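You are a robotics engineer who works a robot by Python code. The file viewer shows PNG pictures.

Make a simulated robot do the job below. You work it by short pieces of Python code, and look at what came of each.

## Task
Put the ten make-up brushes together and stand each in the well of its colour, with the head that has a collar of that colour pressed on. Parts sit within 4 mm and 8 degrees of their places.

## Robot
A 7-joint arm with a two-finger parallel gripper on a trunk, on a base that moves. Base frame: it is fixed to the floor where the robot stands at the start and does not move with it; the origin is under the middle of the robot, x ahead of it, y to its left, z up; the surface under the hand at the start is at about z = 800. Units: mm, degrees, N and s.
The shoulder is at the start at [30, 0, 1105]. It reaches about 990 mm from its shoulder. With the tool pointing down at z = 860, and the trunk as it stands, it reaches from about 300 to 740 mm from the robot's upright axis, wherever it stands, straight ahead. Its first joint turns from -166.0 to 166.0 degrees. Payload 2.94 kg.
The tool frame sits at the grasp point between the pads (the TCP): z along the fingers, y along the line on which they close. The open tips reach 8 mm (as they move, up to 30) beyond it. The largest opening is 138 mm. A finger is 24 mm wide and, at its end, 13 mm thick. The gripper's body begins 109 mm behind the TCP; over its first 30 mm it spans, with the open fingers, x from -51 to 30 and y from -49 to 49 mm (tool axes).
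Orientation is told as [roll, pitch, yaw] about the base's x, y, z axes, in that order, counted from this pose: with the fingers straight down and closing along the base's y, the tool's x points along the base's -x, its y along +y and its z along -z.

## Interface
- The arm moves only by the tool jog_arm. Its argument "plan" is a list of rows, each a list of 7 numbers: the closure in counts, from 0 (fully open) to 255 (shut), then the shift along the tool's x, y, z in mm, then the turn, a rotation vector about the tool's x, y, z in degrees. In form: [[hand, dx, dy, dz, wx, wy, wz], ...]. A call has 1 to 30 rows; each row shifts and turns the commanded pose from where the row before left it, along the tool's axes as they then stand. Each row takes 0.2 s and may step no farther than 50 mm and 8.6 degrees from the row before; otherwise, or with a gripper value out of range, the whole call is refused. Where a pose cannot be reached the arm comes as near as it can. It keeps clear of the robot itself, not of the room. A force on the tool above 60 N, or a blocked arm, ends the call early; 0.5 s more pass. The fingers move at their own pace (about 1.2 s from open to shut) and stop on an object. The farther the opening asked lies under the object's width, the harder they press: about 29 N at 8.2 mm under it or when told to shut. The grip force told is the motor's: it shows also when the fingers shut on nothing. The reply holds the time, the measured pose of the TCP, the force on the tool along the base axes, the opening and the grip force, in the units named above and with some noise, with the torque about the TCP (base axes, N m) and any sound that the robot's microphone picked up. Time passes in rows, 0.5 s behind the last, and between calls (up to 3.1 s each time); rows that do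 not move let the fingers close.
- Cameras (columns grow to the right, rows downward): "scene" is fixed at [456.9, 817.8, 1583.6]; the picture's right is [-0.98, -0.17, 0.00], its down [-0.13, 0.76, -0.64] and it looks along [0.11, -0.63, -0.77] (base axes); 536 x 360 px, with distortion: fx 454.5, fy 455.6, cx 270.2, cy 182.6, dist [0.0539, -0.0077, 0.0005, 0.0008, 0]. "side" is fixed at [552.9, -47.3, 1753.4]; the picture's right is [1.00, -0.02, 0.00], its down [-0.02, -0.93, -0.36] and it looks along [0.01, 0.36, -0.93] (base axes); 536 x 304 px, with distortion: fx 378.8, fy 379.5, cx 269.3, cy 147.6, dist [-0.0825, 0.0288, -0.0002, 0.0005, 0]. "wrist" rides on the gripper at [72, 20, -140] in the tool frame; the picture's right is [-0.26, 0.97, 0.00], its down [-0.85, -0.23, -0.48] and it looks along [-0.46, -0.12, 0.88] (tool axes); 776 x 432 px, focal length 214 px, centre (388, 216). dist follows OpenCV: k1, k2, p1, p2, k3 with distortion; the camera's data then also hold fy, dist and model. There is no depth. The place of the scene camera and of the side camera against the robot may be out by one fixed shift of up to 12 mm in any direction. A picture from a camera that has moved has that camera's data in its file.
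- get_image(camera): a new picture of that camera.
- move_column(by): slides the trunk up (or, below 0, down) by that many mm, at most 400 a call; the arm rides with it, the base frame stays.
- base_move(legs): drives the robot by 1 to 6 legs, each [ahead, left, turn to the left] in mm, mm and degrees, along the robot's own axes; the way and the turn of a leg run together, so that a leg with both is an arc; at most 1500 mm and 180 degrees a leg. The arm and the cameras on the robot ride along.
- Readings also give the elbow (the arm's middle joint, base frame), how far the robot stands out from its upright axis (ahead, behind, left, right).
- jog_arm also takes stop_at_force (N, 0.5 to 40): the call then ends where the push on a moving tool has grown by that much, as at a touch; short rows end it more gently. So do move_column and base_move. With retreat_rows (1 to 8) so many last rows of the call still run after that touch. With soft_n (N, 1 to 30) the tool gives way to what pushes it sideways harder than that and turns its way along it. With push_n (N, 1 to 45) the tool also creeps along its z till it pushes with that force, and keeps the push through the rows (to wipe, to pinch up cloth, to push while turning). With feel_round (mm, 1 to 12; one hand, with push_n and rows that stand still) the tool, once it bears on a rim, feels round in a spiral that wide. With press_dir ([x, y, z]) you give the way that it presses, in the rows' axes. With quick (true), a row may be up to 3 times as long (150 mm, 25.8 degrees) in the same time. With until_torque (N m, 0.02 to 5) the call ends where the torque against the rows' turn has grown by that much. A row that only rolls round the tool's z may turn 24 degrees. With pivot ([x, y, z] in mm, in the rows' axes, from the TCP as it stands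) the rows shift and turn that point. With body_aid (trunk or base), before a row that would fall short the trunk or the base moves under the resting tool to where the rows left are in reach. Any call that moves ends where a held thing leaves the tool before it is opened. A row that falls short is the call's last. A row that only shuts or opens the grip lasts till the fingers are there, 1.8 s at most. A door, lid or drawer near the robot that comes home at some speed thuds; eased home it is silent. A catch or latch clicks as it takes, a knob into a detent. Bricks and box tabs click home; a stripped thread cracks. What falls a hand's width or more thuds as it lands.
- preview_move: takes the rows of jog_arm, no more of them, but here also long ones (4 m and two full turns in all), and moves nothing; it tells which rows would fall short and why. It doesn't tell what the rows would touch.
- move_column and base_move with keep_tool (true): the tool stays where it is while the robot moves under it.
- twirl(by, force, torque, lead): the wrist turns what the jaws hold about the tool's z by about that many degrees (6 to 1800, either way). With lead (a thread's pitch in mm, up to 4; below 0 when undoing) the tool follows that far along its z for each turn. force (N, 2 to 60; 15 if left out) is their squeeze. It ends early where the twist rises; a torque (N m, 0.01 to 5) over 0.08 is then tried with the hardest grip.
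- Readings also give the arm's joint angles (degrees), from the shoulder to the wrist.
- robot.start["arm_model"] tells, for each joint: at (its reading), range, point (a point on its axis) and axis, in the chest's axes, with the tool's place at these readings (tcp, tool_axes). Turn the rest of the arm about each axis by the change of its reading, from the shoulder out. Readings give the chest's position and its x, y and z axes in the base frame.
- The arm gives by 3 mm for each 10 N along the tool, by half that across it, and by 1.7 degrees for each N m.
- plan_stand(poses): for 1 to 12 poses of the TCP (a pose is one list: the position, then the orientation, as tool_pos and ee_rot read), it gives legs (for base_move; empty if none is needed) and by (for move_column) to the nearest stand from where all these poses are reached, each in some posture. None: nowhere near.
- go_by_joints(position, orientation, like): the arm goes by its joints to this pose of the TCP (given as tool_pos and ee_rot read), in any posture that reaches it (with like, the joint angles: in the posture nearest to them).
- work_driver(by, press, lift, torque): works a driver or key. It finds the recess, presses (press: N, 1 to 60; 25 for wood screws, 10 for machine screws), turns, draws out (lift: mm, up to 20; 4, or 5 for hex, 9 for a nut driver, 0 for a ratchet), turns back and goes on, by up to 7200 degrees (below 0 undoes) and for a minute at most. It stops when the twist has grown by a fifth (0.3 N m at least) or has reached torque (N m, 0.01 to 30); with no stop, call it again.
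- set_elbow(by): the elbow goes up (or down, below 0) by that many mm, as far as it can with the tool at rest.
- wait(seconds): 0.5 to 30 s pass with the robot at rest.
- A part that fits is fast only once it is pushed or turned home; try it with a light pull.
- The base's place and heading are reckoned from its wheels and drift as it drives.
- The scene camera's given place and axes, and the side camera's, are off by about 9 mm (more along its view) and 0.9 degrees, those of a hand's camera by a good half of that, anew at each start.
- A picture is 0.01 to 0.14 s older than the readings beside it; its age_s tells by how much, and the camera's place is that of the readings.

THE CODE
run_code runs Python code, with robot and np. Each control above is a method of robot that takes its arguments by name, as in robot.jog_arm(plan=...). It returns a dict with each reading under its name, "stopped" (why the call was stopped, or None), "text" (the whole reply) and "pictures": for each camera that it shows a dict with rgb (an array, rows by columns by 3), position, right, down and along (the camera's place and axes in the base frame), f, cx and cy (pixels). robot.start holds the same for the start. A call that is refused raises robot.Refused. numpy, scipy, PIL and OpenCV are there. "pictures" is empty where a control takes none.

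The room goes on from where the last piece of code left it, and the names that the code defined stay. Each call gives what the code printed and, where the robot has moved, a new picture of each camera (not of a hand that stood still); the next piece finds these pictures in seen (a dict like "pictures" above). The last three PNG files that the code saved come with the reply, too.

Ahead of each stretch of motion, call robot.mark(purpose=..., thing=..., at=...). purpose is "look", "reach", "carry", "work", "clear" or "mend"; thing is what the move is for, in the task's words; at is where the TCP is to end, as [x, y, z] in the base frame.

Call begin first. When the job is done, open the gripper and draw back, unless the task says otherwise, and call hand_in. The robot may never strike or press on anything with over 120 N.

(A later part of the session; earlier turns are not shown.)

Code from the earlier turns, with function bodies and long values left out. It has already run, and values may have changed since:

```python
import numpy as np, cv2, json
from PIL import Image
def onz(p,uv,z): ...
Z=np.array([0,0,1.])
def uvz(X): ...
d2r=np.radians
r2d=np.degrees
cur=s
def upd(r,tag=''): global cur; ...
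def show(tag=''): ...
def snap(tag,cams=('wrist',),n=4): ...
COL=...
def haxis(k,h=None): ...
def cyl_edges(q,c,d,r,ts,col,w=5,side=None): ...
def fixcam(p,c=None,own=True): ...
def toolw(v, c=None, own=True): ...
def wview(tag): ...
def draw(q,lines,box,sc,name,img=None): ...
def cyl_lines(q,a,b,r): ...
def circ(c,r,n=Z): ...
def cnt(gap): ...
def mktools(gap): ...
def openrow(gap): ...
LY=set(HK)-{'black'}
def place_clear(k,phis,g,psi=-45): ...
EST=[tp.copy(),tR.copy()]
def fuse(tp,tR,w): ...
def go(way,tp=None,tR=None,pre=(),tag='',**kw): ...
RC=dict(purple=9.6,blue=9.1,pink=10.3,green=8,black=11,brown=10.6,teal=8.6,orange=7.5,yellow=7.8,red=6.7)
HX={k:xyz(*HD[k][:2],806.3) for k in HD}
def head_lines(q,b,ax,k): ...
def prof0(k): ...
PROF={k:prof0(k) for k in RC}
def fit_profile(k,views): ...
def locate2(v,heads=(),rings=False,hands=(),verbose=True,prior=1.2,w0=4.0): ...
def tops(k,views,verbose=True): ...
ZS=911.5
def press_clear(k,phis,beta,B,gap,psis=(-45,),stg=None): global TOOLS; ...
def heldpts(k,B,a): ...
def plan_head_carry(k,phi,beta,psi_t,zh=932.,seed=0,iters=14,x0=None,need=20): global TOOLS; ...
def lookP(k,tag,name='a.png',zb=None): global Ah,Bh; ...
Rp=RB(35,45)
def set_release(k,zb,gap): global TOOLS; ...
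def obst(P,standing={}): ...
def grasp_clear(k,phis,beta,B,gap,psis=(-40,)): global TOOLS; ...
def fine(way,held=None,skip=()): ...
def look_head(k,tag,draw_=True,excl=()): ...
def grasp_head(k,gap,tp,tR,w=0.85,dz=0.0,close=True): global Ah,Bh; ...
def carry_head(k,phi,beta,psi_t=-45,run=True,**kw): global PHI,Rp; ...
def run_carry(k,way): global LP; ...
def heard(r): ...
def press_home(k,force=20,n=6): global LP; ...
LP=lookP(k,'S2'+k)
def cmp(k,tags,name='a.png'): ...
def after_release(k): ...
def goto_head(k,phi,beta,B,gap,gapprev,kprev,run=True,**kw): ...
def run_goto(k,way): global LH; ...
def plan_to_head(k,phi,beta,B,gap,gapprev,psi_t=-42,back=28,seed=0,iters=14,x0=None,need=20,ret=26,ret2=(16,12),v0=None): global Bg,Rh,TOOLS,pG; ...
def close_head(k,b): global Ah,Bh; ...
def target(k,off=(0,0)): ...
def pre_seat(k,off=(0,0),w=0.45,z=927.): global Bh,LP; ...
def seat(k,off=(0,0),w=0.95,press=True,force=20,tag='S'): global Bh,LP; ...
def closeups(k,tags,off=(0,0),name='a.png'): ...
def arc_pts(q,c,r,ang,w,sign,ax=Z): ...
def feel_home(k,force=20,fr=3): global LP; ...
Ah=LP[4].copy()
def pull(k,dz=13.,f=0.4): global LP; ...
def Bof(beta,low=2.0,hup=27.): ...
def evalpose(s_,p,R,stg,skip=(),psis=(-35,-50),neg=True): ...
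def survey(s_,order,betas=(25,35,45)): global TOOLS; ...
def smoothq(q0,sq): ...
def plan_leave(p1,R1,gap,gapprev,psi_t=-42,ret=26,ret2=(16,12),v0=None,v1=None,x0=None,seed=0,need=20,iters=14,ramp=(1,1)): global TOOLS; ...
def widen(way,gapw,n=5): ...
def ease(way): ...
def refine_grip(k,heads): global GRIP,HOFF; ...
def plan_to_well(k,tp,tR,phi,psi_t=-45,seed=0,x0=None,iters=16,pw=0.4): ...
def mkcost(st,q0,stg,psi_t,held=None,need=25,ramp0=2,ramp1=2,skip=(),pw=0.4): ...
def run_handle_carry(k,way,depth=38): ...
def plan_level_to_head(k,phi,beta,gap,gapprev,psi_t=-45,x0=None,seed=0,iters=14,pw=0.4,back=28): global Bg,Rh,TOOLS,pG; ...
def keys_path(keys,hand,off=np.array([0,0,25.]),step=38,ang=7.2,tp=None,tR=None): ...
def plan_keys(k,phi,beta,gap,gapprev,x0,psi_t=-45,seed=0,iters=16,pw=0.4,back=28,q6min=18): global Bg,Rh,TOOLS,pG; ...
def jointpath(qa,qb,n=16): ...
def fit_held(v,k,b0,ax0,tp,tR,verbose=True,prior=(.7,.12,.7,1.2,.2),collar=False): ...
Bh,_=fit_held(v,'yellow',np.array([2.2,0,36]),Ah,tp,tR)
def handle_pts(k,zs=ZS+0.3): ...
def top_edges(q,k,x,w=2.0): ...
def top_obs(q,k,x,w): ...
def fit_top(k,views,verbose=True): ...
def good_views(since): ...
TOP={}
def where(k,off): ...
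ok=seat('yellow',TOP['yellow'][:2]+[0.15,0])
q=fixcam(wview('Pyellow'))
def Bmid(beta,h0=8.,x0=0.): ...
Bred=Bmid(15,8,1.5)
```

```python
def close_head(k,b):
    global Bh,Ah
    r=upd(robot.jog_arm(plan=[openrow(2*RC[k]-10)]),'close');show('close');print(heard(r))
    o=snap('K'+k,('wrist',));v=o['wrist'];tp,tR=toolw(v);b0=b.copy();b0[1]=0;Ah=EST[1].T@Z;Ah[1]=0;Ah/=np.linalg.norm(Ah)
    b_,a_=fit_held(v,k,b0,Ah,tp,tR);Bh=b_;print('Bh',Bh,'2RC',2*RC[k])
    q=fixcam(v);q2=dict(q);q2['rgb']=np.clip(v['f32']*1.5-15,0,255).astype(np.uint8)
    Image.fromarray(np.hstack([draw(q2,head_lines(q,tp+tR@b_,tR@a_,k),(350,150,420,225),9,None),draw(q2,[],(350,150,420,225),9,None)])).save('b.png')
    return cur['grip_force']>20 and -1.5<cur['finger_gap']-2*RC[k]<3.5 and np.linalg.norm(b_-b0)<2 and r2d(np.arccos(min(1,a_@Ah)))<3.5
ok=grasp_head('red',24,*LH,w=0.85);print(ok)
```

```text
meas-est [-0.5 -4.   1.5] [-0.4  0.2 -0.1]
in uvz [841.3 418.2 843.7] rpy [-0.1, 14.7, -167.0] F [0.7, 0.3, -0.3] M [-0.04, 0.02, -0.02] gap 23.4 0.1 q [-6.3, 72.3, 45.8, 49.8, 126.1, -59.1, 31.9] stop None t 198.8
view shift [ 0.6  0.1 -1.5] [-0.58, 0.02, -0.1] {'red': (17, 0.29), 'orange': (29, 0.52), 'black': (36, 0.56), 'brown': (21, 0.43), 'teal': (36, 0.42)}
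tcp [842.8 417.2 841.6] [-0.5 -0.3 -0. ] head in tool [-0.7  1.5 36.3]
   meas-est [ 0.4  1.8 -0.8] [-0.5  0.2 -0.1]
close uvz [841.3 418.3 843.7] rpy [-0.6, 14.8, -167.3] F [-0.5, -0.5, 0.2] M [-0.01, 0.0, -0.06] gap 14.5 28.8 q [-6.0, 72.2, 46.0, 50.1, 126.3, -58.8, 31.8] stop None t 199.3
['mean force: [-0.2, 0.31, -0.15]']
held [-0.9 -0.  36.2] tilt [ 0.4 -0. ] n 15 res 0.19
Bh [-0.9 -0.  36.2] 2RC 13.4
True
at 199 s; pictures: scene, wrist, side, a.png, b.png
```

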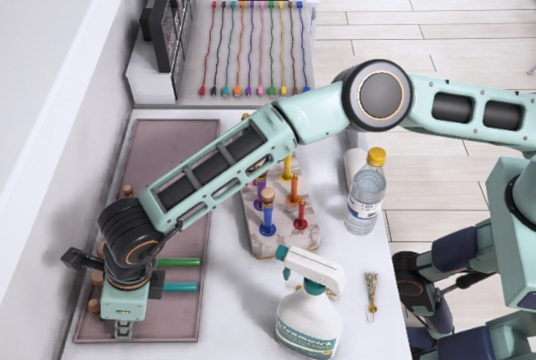

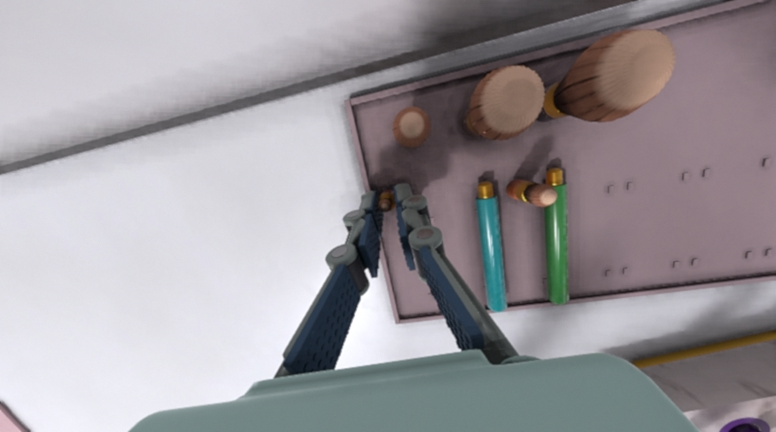

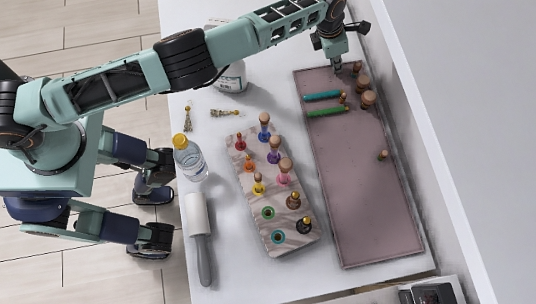

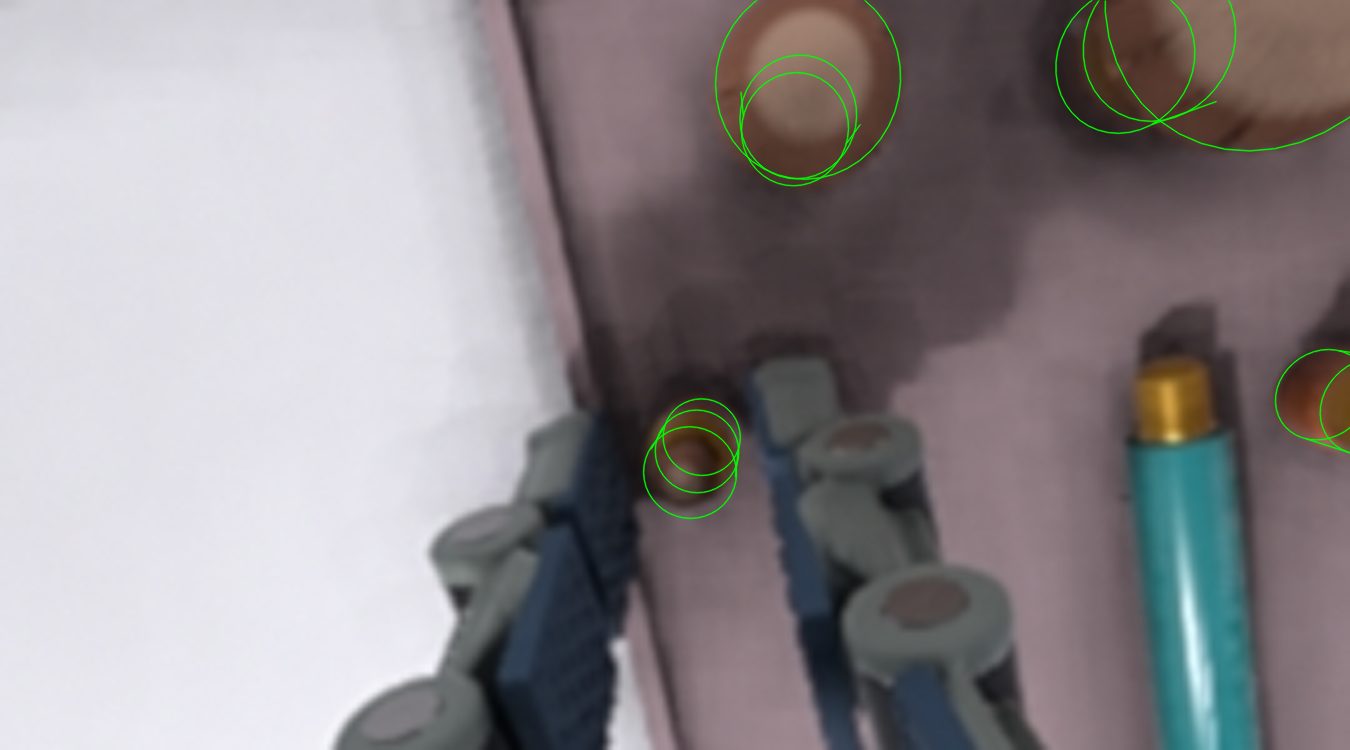

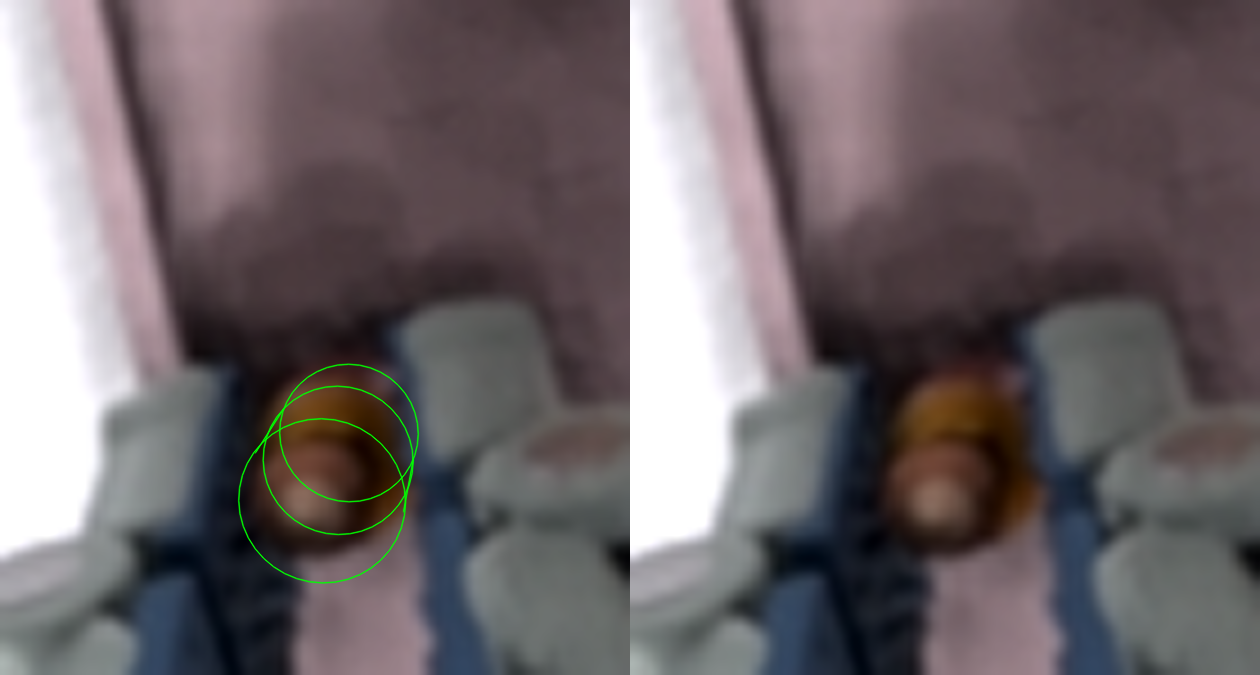

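```python
Bh=Bh+[0.4,0,0]
way=carry_head('red',-4,15,psi_t=-35,x0=[0,0,60,0,0,80,0,0,0,0,0],zh=933.)
```

```text
cost 63.0 [ -2.4   7.5  52.2 -26.1  -3.   76.   26.8 -11.4  -7.9  -0.    0.1]
0 [835.7 411.8 875.7] w [ 756.  396. 1135.] [ -2.  67.  47.  58. 127. -55.  36.] psi -42 dq 8.0 30 h_teal/tool (33.0, 'tray') err 0.0
3 [757.1 365.8 930.6] w [ 632.  296. 1162.] [ 21.  47.  51.  98. 127. -26.  51.] psi -35 dq 11.0 70 spray/tool (91.2, 'tray') err 0.0
6 [674.9 318.6 981. ] w [ 531.  231. 1195.] [ 45.  36.  65. 118. 133. -15.  50.] psi -33 dq 9.0 59 spray/tool (98.7, 's_blue') err 0.0
9 [ 589.7  266.6 1017. ] w [ 473.  210. 1256.] [ 69.  31.  87. 125. 140. -31.  41.] psi -34 dq 7.0 23 s_blue/tool (31.6, 's_blue') err 0.0
12 [530.4 220.2 968.1] w [ 460.  225. 1231.] [ 65.  25.  81. 129. 135. -39.  40.] psi -27 dq 9.0 15 s_red/tool (7.0, 's_red') err 0.0
13 [(9, -29, -40, 138, 124), (9, -27, -39, 140, 127), (10, -25, -38, 143, 129)] [30. 52. 67. 70. 57. 57. 59. 48. 37. 23. 24. 33. 15.] [ 33.  56.  75.  91. 108. 126.  99.  75.  53.  32.  23.  36.   7.]
[[846.0, 414.0, 841.0], [825.0, 403.0, 865.0], [800.0, 389.0, 883.0], [773.0, 375.0, 900.0], [747.0, 360.0, 917.0], [721.0, 346.0, 935.0], [694.0, 330.0, 952.0], [666.0, 314.0, 968.0], [636.0, 296.0, 980.0], [605.0, 274.0, 985.0], [575.0, 250.0, 978.0], [549.0, 228.0, 964.0], [539.0, 220.0, 933.0]]
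[(0.1, 'H:tray', 0.0, 'raw'), (5.0, 'tray', 0.0, 'tool', 'raw'), (6.1, 'H:table', 0.0, 'raw'), (7.0, 'H:s_red', 14.5, 'smooth'), (11.0, 'table', 0.0, 'tool', 'raw'), (14.6, 's_red', 14.5, 'tool', 'smooth'), (21.2, 'H:s_blue', 11.5, 'smooth'), (21.2, 's_blue', 10.6, 'tool', 'smooth'), (27.3, 'h_teal', 0.0, 'tool', 'raw')]
hover uvz [530.7 221.7 964.1] rpy [-0.7, 15.2, -174.1] F [-0.1, 0.6, -0.2] M [-0.01, -0.02, 0.0] gap 14.5 29.8 q [64.0, 25.4, 79.3, 129.8, 134.9, -37.5, 39.6] stop None t 202.4
rings {'teal': 72, 'green': 38, 'yellow': 51, 'purple': 56, 'orange': 51, 'blue': 53, 'red': 34} shift [-0.4 -0.8 -1. ]
held [-0.7  0.  36.2] tilt [0.3 0. ] n 15 res 0.31
head bottom [540.9 221.8 927.9] prior [541.1 221.8 928. ] well [539.3 219.6 844.3] axis [ -1.4  -0.9 100. ]
at 202 s; pictures: scene, wrist, side, a.png
```

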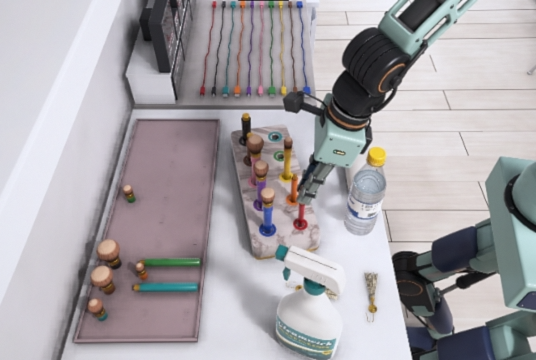

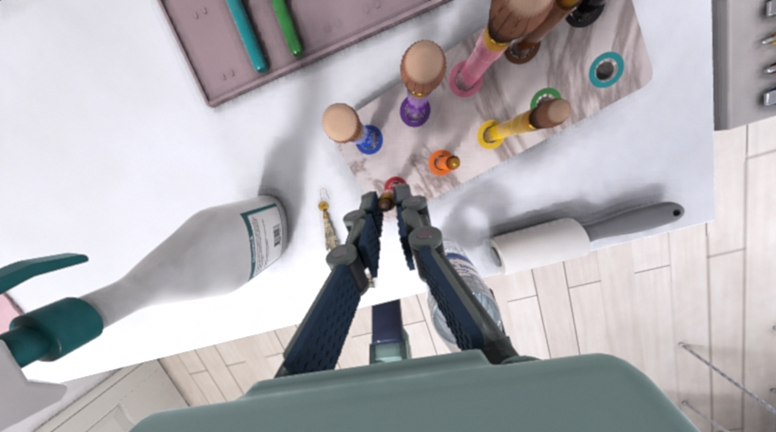

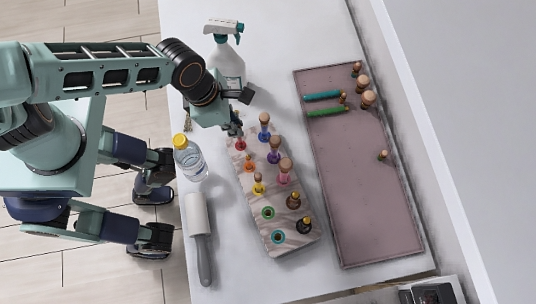

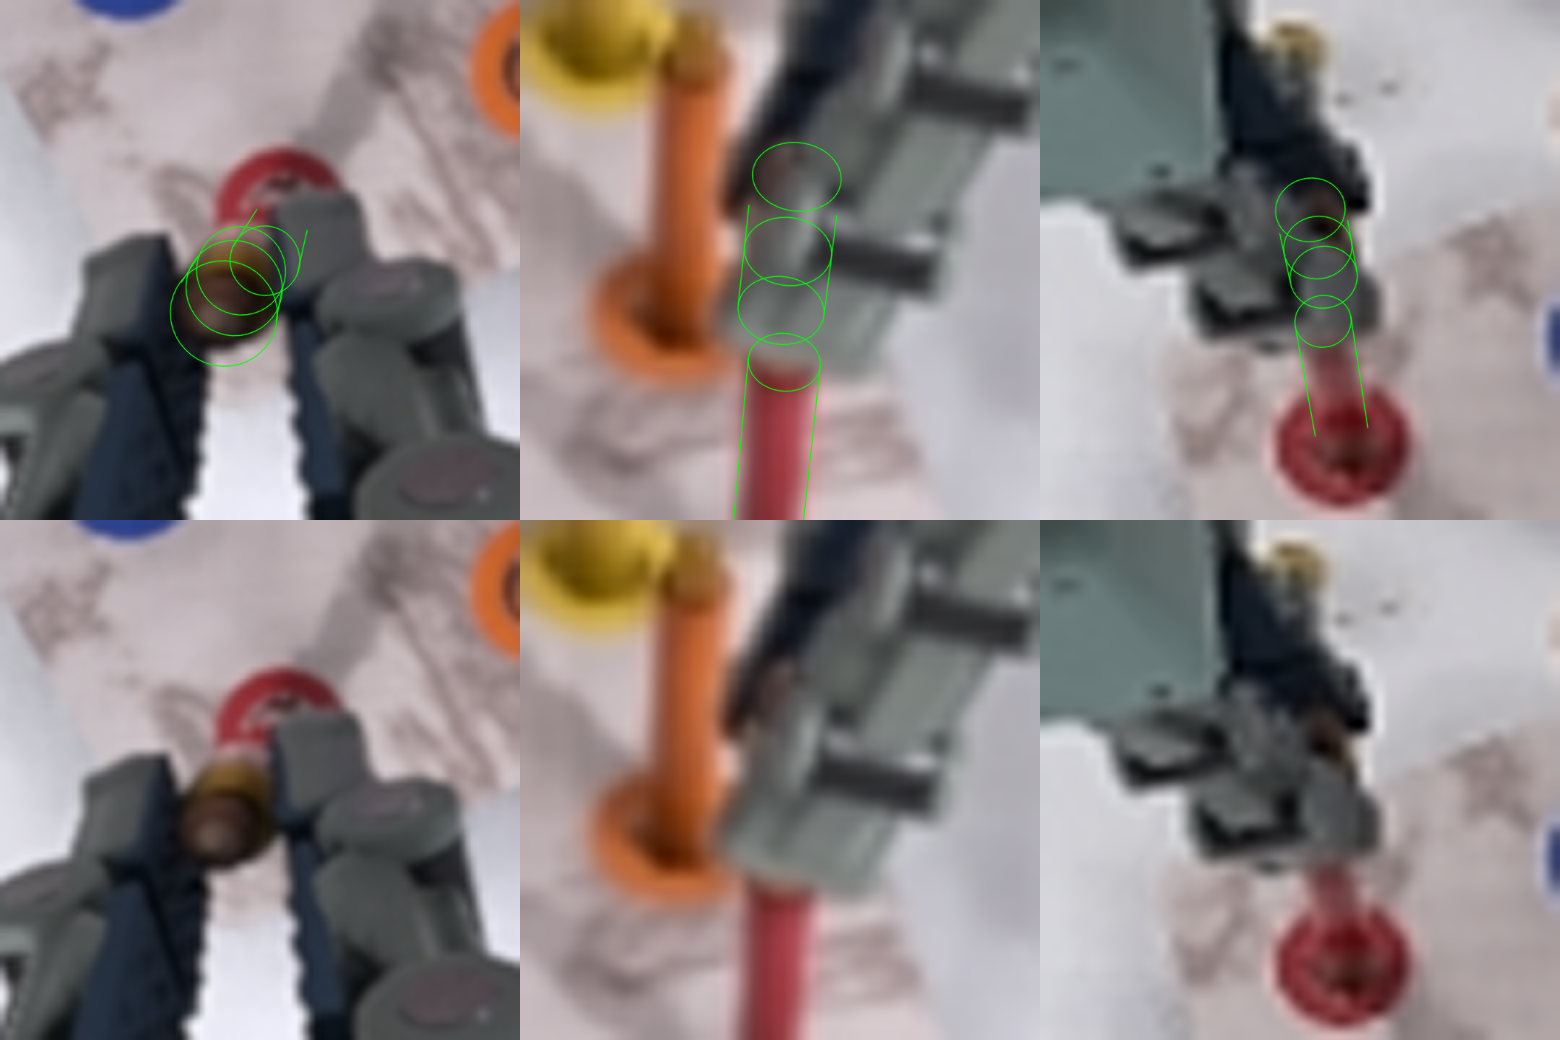

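```python
def zoomheld(k,tags,name='a.png',box=(368,180,404,220),sc=16):
    cols=[]
    for tag in tags:
        v=wview(tag);q=fixcam(v);tp,tR=toolw(v);b=tp+tR@Bh;a=tR@Ah
        q2=dict(q);q2['rgb']=np.clip(255*(v['f32']/255)**0.7*1.1,0,255).astype(np.uint8)
        L=[circ(b+a*h,RC[k],a) for h in(0,14.7,24.7)]+[[b+a*(24.7+PROF[k][-1])]]
        cols.append(np.vstack([draw(q2,L,box,sc,None),draw(q2,[],box,sc,None)]))
    Image.fromarray(np.hstack(cols)).save(name)
zoomheld('red',['Kred','Vred']);print(Bh,Ah)
```

```text
[-0.5 -0.  36.2] [ 0.3  0.  -1. ]
at 202 s; pictures: a.png
```

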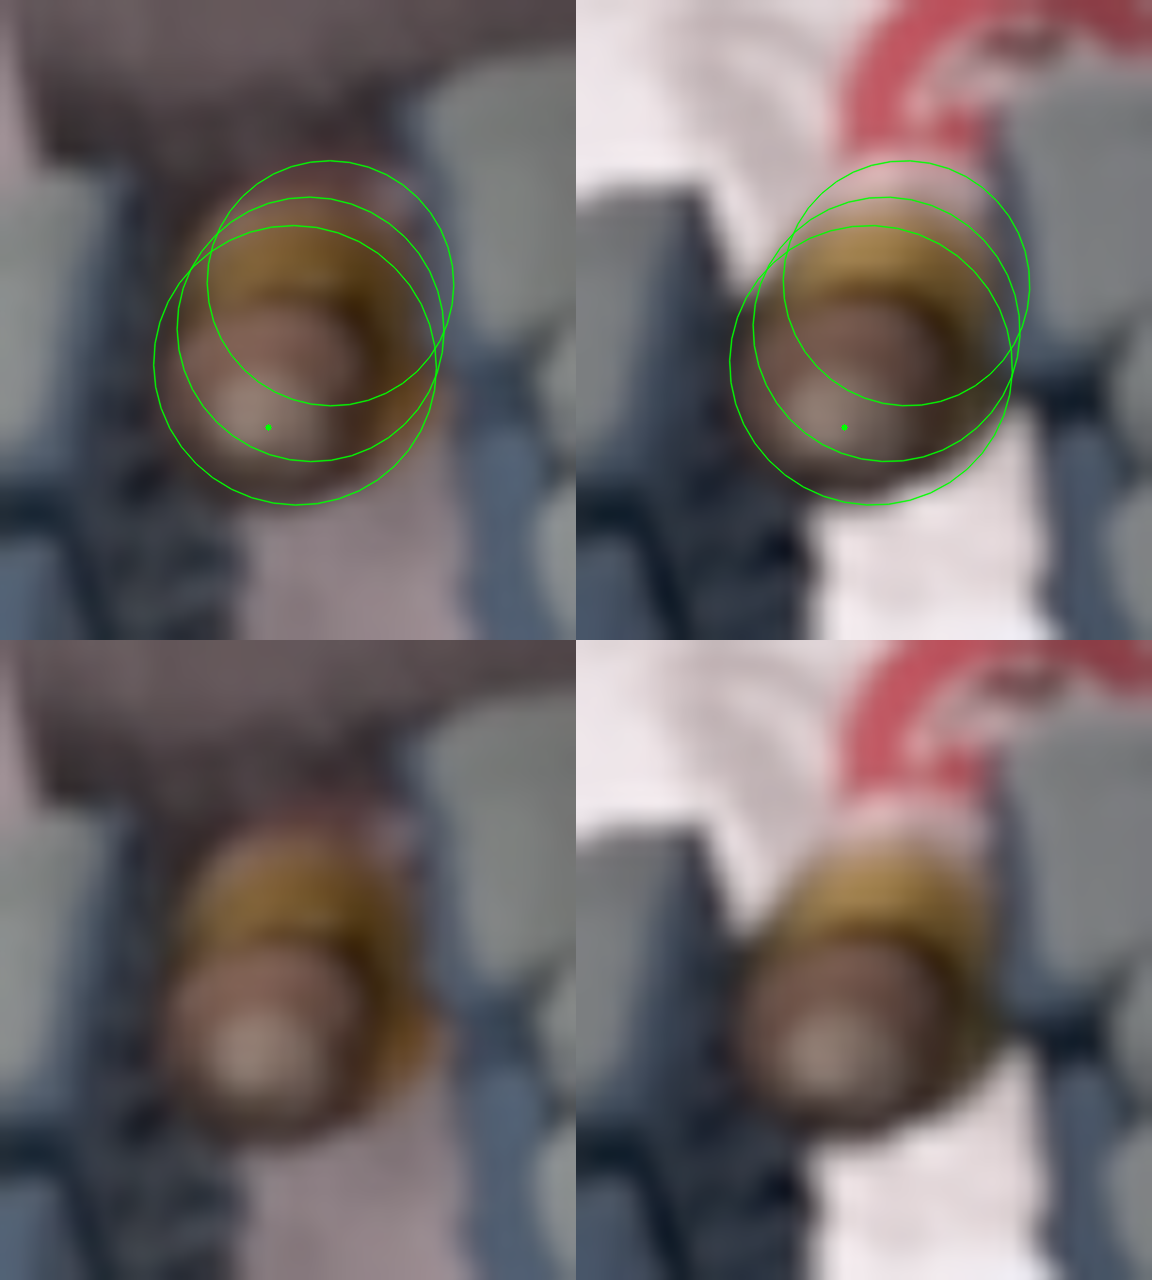

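```python
Bh=Bh+[0.45,0,0];k='red'
def pre_seat(k,off=(0,0),w=0.8,z=926.5,wb=0.0,tag='W'):
    global LP,Bh
    o,tp,tR,b_,a_=LP;fuse(tp,tR,w);Bh=(1-wb)*Bh+wb*b_;tgt=target(k,off);h=cnt(2*RC[k]-10)
    robot.mark(purpose='work',thing=k+' brush head',at=[float(a) for a in tgt+Z*ZS-Rp@Bh])
    z0=(EST[0]+EST[1]@Bh)[2]
    r=go([(tgt+Z*zz-Rp@Bh,Rp,h) for zz in((z0+z)/2,z)],tag='near',stop_at_force=5);LP=lookP(k,tag+k)
pre_seat('red',TOP['red'][:2],w=0.85,z=926.8);d=where(k,TOP[k][:2])
if np.linalg.norm(d[:2])<1.0: ok=seat(k,TOP[k][:2]);print(ok)
```

```text
meas-est [ 1.5  1.9 -5.1] [ 0.5 -0.4 -0. ]
near uvz [529.7 218.  961.2] rpy [-0.3, 15.0, -174.0] F [-0.7, 0.3, 0.6] M [0.0, -0.01, -0.02] gap 14.5 29.2 q [64.0, 25.4, 79.0, 129.8, 134.8, -37.7, 39.5] stop None t 203.2
rings {'teal': 72, 'green': 38, 'yellow': 54, 'purple': 56, 'blue': 58, 'red': 39} shift [ 0.6 -0.7 -0.2]
held [-0.4  0.  36.2] tilt [0.6 0.1] n 16 res 0.45
head bottom [539.3 218.3 926.5] prior [539.6 218.4 926.7] well [539.3 219.6 844.3] axis [ -1.1  -0.6 100. ]
>>> head offset from spigot [ 0.2 -1.5] z 926.7
at 203 s; pictures: scene, wrist, side, a.png
```

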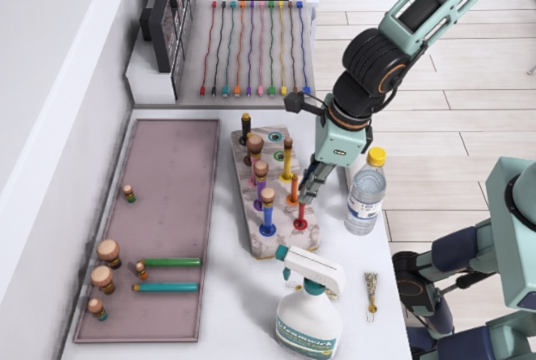

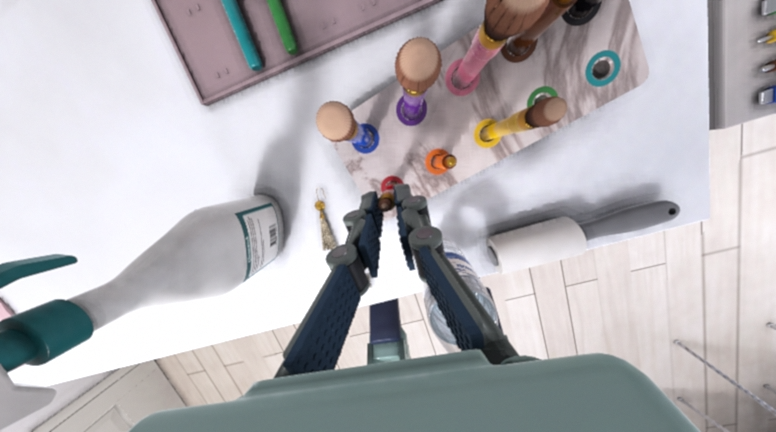

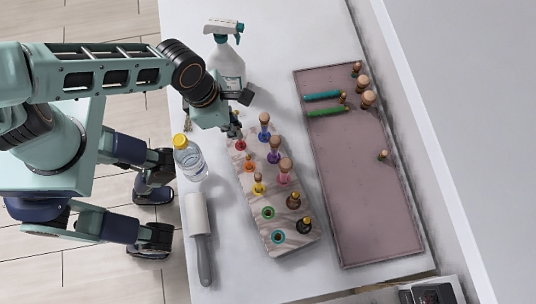

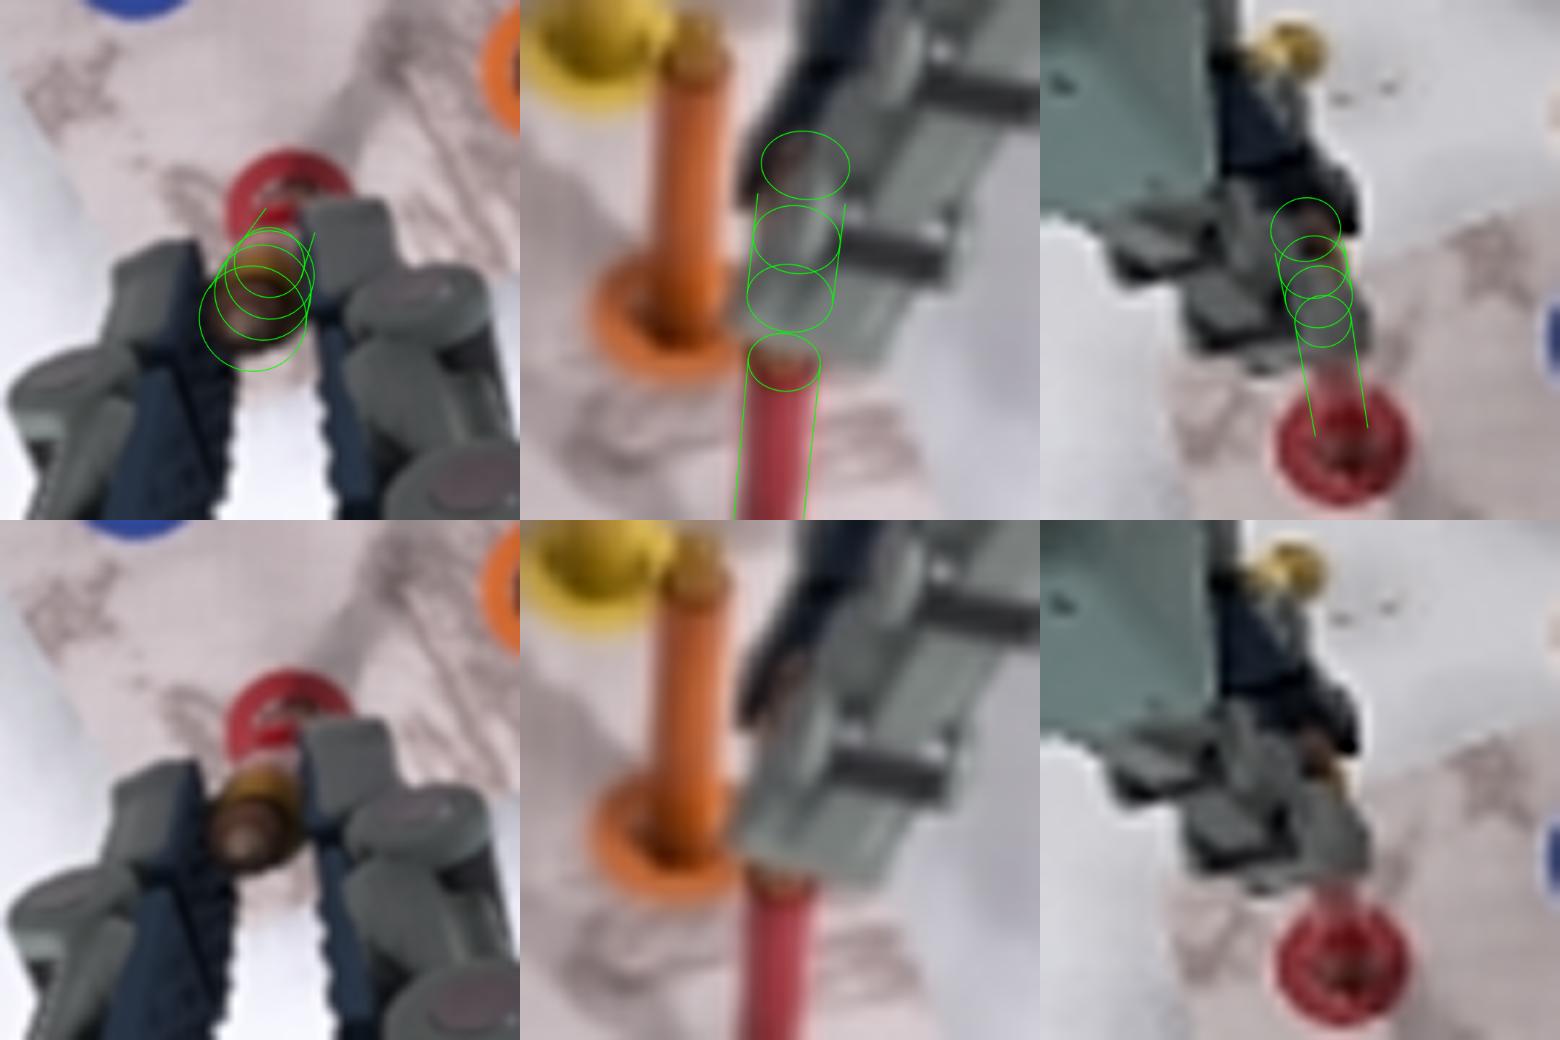

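```python
def seat(k,off=(0,0),w=0.95,press=True,force=20,tag='S'):
    global Bh,LP
    o,tp,tR,b_,a_=LP;fuse(tp,tR,w);tgt=target(k,off);h=cnt(2*RC[k]-10);R_=EST[1].copy()
    robot.mark(purpose='work',thing=k+' brush head',at=[float(a) for a in tgt+Z*ZS-R_@Bh])
    z0=(EST[0]+EST[1]@Bh)[2];zs=([928.] if z0>930.5 else [])+[min(z0-.7,926),min(z0-2,924.3),921.5,918,914,910]
    r=go([(tgt+Z*z-R_@Bh,R_,h) for z in zs],tag='seat',stop_at_force=7);print(heard(r))
    LP=lookP(k,tag+k);o,tp,tR,b_,a_=LP;fuse(tp,tR,1);b=tp+tR@Bh
    if b[2]>921.5 or np.linalg.norm((b-tgt)[:2])>3.2 or not press: print('CHECK');return
    r=press_home(k,force)
    if any('snap' in l for l in heard(r)): pull(k,13.5,0.6);cmp(k,[tag+k,'T'+k,'U'+k],'b.png');return True
ok=seat(k,TOP[k][:2],w=0.9);print(ok)
```

```text
meas-est [ 0.2 -1.7 -0.1] [0.3 0.1 0.1]
seat uvz [529.5 218.7 955.6] rpy [-0.2, 15.0, -173.7] F [-0.6, 0.4, 0.1] M [0.03, 0.05, 0.01] gap 14.5 29.3 q [62.2, 25.4, 77.0, 130.5, 133.3, -36.3, 40.8] stop stopped in row 6: the force on the tool changed by as much as was asked; the commanded pose now lies on the row's line, as far along as the tool got t 205.0
   (stopped; estimate reset to reading)
[]
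rings {'teal': 72, 'brown': 34, 'green': 35, 'yellow': 54, 'purple': 56, 'orange': 49, 'blue': 57, 'red': 38} shift [ 0.6 -0.3  0.1]
held [-0.4  0.1 36.3] tilt [0.6 0.1] n 17 res 0.45
head bottom [539.2 220.  918.4] prior [539.6 220.  918.6] well [539.3 219.6 844.3] axis [ -1.5  -0.3 100. ]
   meas-est [ 0.7  1.8 -2. ] [-0.1 -0.1 -0.2]
press uvz [528.6 220.  950. ] rpy [-0.3, 15.7, -173.9] F [-0.4, -0.4, 17.2] M [0.05, -0.1, -0.01] gap 14.5 29.1 q [60.7, 25.3, 75.1, 131.2, 131.8, -34.6, 42.3] stop None t 206.4
['mean force: [-0.3, -0.02, 13.58]', 'heard: snap']
rings {'teal': 72, 'yellow': 51, 'purple': 57, 'orange': 49, 'blue': 52} shift [ 0.  -0.3 -0.5]
held [-0.5  0.1 36.5] tilt [0.6 0.2] n 19 res 0.57
head bottom [540.  220.5 913.3] prior [540.3 220.6 913.7] well [539.3 219.6 844.3] axis [ -2.7  -0.6 100. ]
   meas-est [ 0.3  0.6 -5. ] [ 0.  -0.7 -0. ]
pull uvz [529.3 218.  956. ] rpy [-0.2, 14.9, -173.9] F [-0.8, 0.2, -0.8] M [-0.01, -0.02, 0.01] gap 14.5 28.6 q [62.7, 25.3, 77.5, 130.5, 133.8, -36.5, 40.5] stop None t 207.4
[]
rings {'teal': 72, 'brown': 34, 'green': 34, 'yellow': 54, 'purple': 56, 'orange': 50, 'blue': 58, 'red': 40} shift [ 0.2  1.1 -0.4]
held [-0.5  0.2 36.6] tilt [0.5 0.3] n 22 res 0.51
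head bottom [538.  218.9 919.5] prior [538.4 219.1 920. ] well [539.3 219.6 844.3] axis [ -1.4  -0.7 100. ]
   meas-est [-1.5 -1.5  6.4] [ 0.   0.7 -0.1]
True
at 207 s; pictures: scene, wrist, side, a.png, b.png
```

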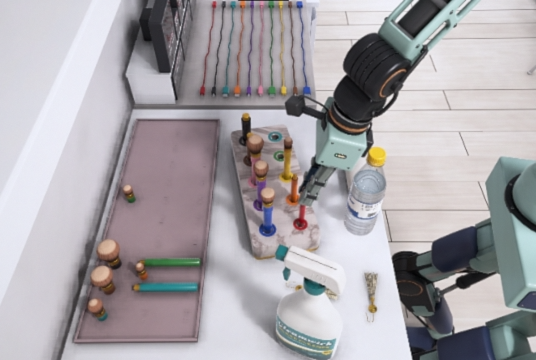

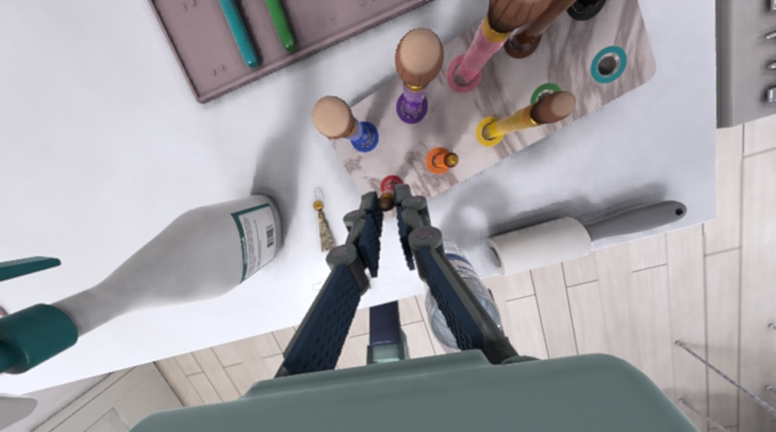

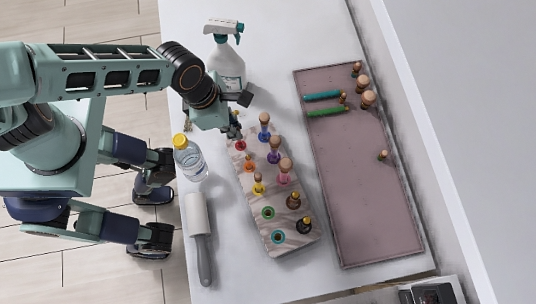

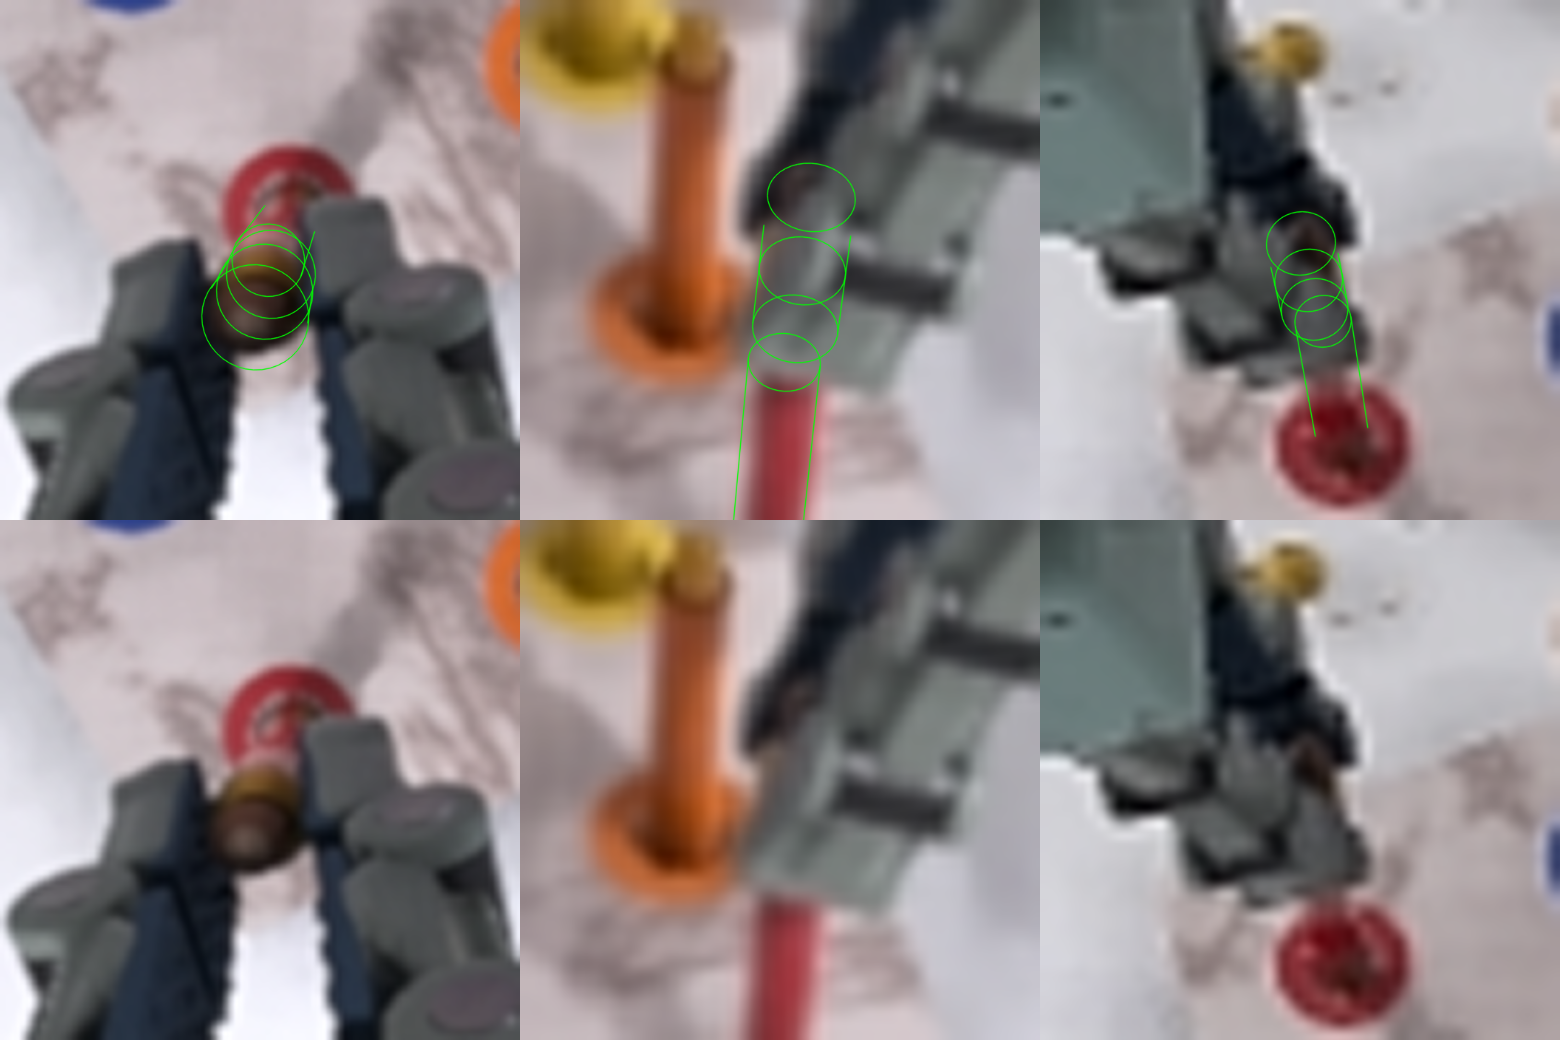

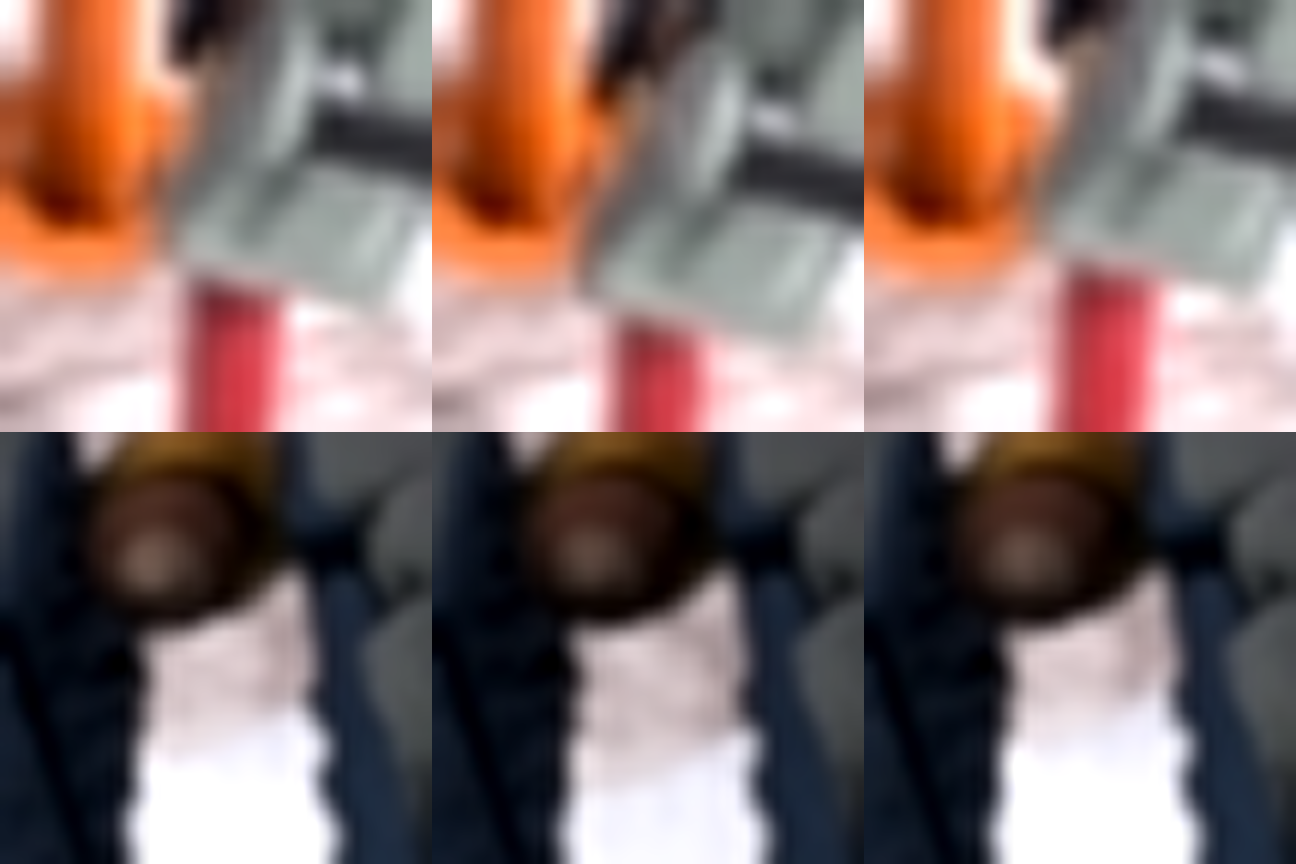

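```python
set_release('red',912.5,25);after_release('red')
for tag in('stand2','Cbrown','Pyellow','Qyellow','Pred','Qred'):
    v=wview(tag);q=fixcam(v);o_=[]
    for h in('green','teal'):
        c,d_,r_=haxis(h);e=cyl_edges(q,c,d_,r_,np.arange(-45,46,5),COL[h],5);pr=[(a,b) for a in e for b in e if a[0]==b[0] and a[1]<b[1] and abs(b[2]-a[2]-2*r_)<3]
        if len(pr)>3:
            t=np.array([a[0] for a,b in pr]);m=np.array([(a[2]+b[2])/2 for a,b in pr]);ee=np.cross(d_,c-q['position']);ee/=np.linalg.norm(ee);o_.append((h,len(pr),np.polyfit(t,m,1).round(3).tolist(),uvz(ee).round(2).tolist()))
    print(tag,o_)
v=wview('Qred');q=fixcam(v);L=[]
for h in LY:
    c,d_,r_=haxis(h);L+=cyl_lines(q,c-d_*55,c+d_*50,r_)+[circ(c+d_*50,r_,d_),circ(c-d_*51.5,r_,d_)]
im=draw(q,L+head_lines(q,HX['orange'],Z,'orange'),(440,150,610,330),5,'a.png')
TOOLS=mktools(26);place_clear('green',(38,42,46,50,54),77,-45)
```

```text
set uvz [528.7 221.1 950.5] rpy [-0.2, 15.0, -173.9] F [-0.8, -1.3, 4.6] M [-0.03, -0.06, 0.02] gap 14.5 28.9 q [60.5, 25.5, 75.3, 130.8, 132.4, -35.5, 42.0] stop None t 207.9
open uvz [528.9 221.3 950.6] rpy [-0.2, 14.9, -173.9] F [-0.8, -0.3, -0.2] M [0.01, -0.01, 0.01] gap 24.4 0.0 q [60.6, 25.5, 75.5, 130.8, 132.5, -35.7, 41.9] stop None t 208.8
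[]
held [-0.   1.2 36. ] tilt [0.  0.3] n 26 res 0.21
standing [539.5 219.9 914.3] [ -0.5  -0.8 100. ] well [539.3 219.6 844.3]
   meas-est [0.7 1.7 1.6] [-0.  0.  0.]
stand2 [('green', 8, [-0.013, 1.843], [0.0, 0.94, 0.33]), ('teal', 14, [0.003, 0.255], [-0.0, 0.85, 0.52])]
Cbrown [('green', 9, [-0.019, 2.797], [0.0, 0.92, 0.4]), ('teal', 15, [0.005, 0.888], [-0.0, 0.79, 0.61])]
Pyellow [('green', 19, [-0.004, 0.592], [0.0, 0.95, -0.32]), ('teal', 9, [0.025, -1.618], [-0.0, 1.0, -0.08])]
Qyellow [('green', 19, [-0.004, 0.331], [0.0, 0.93, -0.37]), ('teal', 7, [0.061, -2.925], [-0.0, 1.0, -0.09])]
Pred [('green', 16, [0.005, 0.843], [0.0, 0.89, -0.46]), ('teal', 19, [0.005, -0.626], [-0.0, 0.97, -0.26])]
Qred [('green', 16, [0.003, 0.757], [0.0, 0.84, -0.54]), ('teal', 19, [0.001, -0.192], [-0.0, 0.95, -0.33])]
38 15:25 roller/tool | 20:20 roller/tool | 25:15 roller/tool | 30:10 roller/tool | 38:5 roller/tool q4 100.0
42 15:27 roller/tool | 20:23 roller/tool | 25:19 roller/tool | 30:15 roller/tool | 38:12 roller/tool q4 96.0
46 15:29 s_yellow/tool | 20:28 roller/tool | 25:25 roller/tool | 30:22 roller/tool | 38:20 roller/tool q4 91.0
50 15:30 s_yellow/tool | 20:30 s_yellow/tool | 25:30 s_yellow/tool | 30:30 holder/tool | 38:22 holder/tool q4 87.0
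54 15:31 s_yellow/tool | 20:31 s_yellow/tool | 25:32 s_yellow/tool | 30:30 holder/tool | 38:22 holder/tool q4 82.0
at 209 s; pictures: scene, wrist, side, a.png
```

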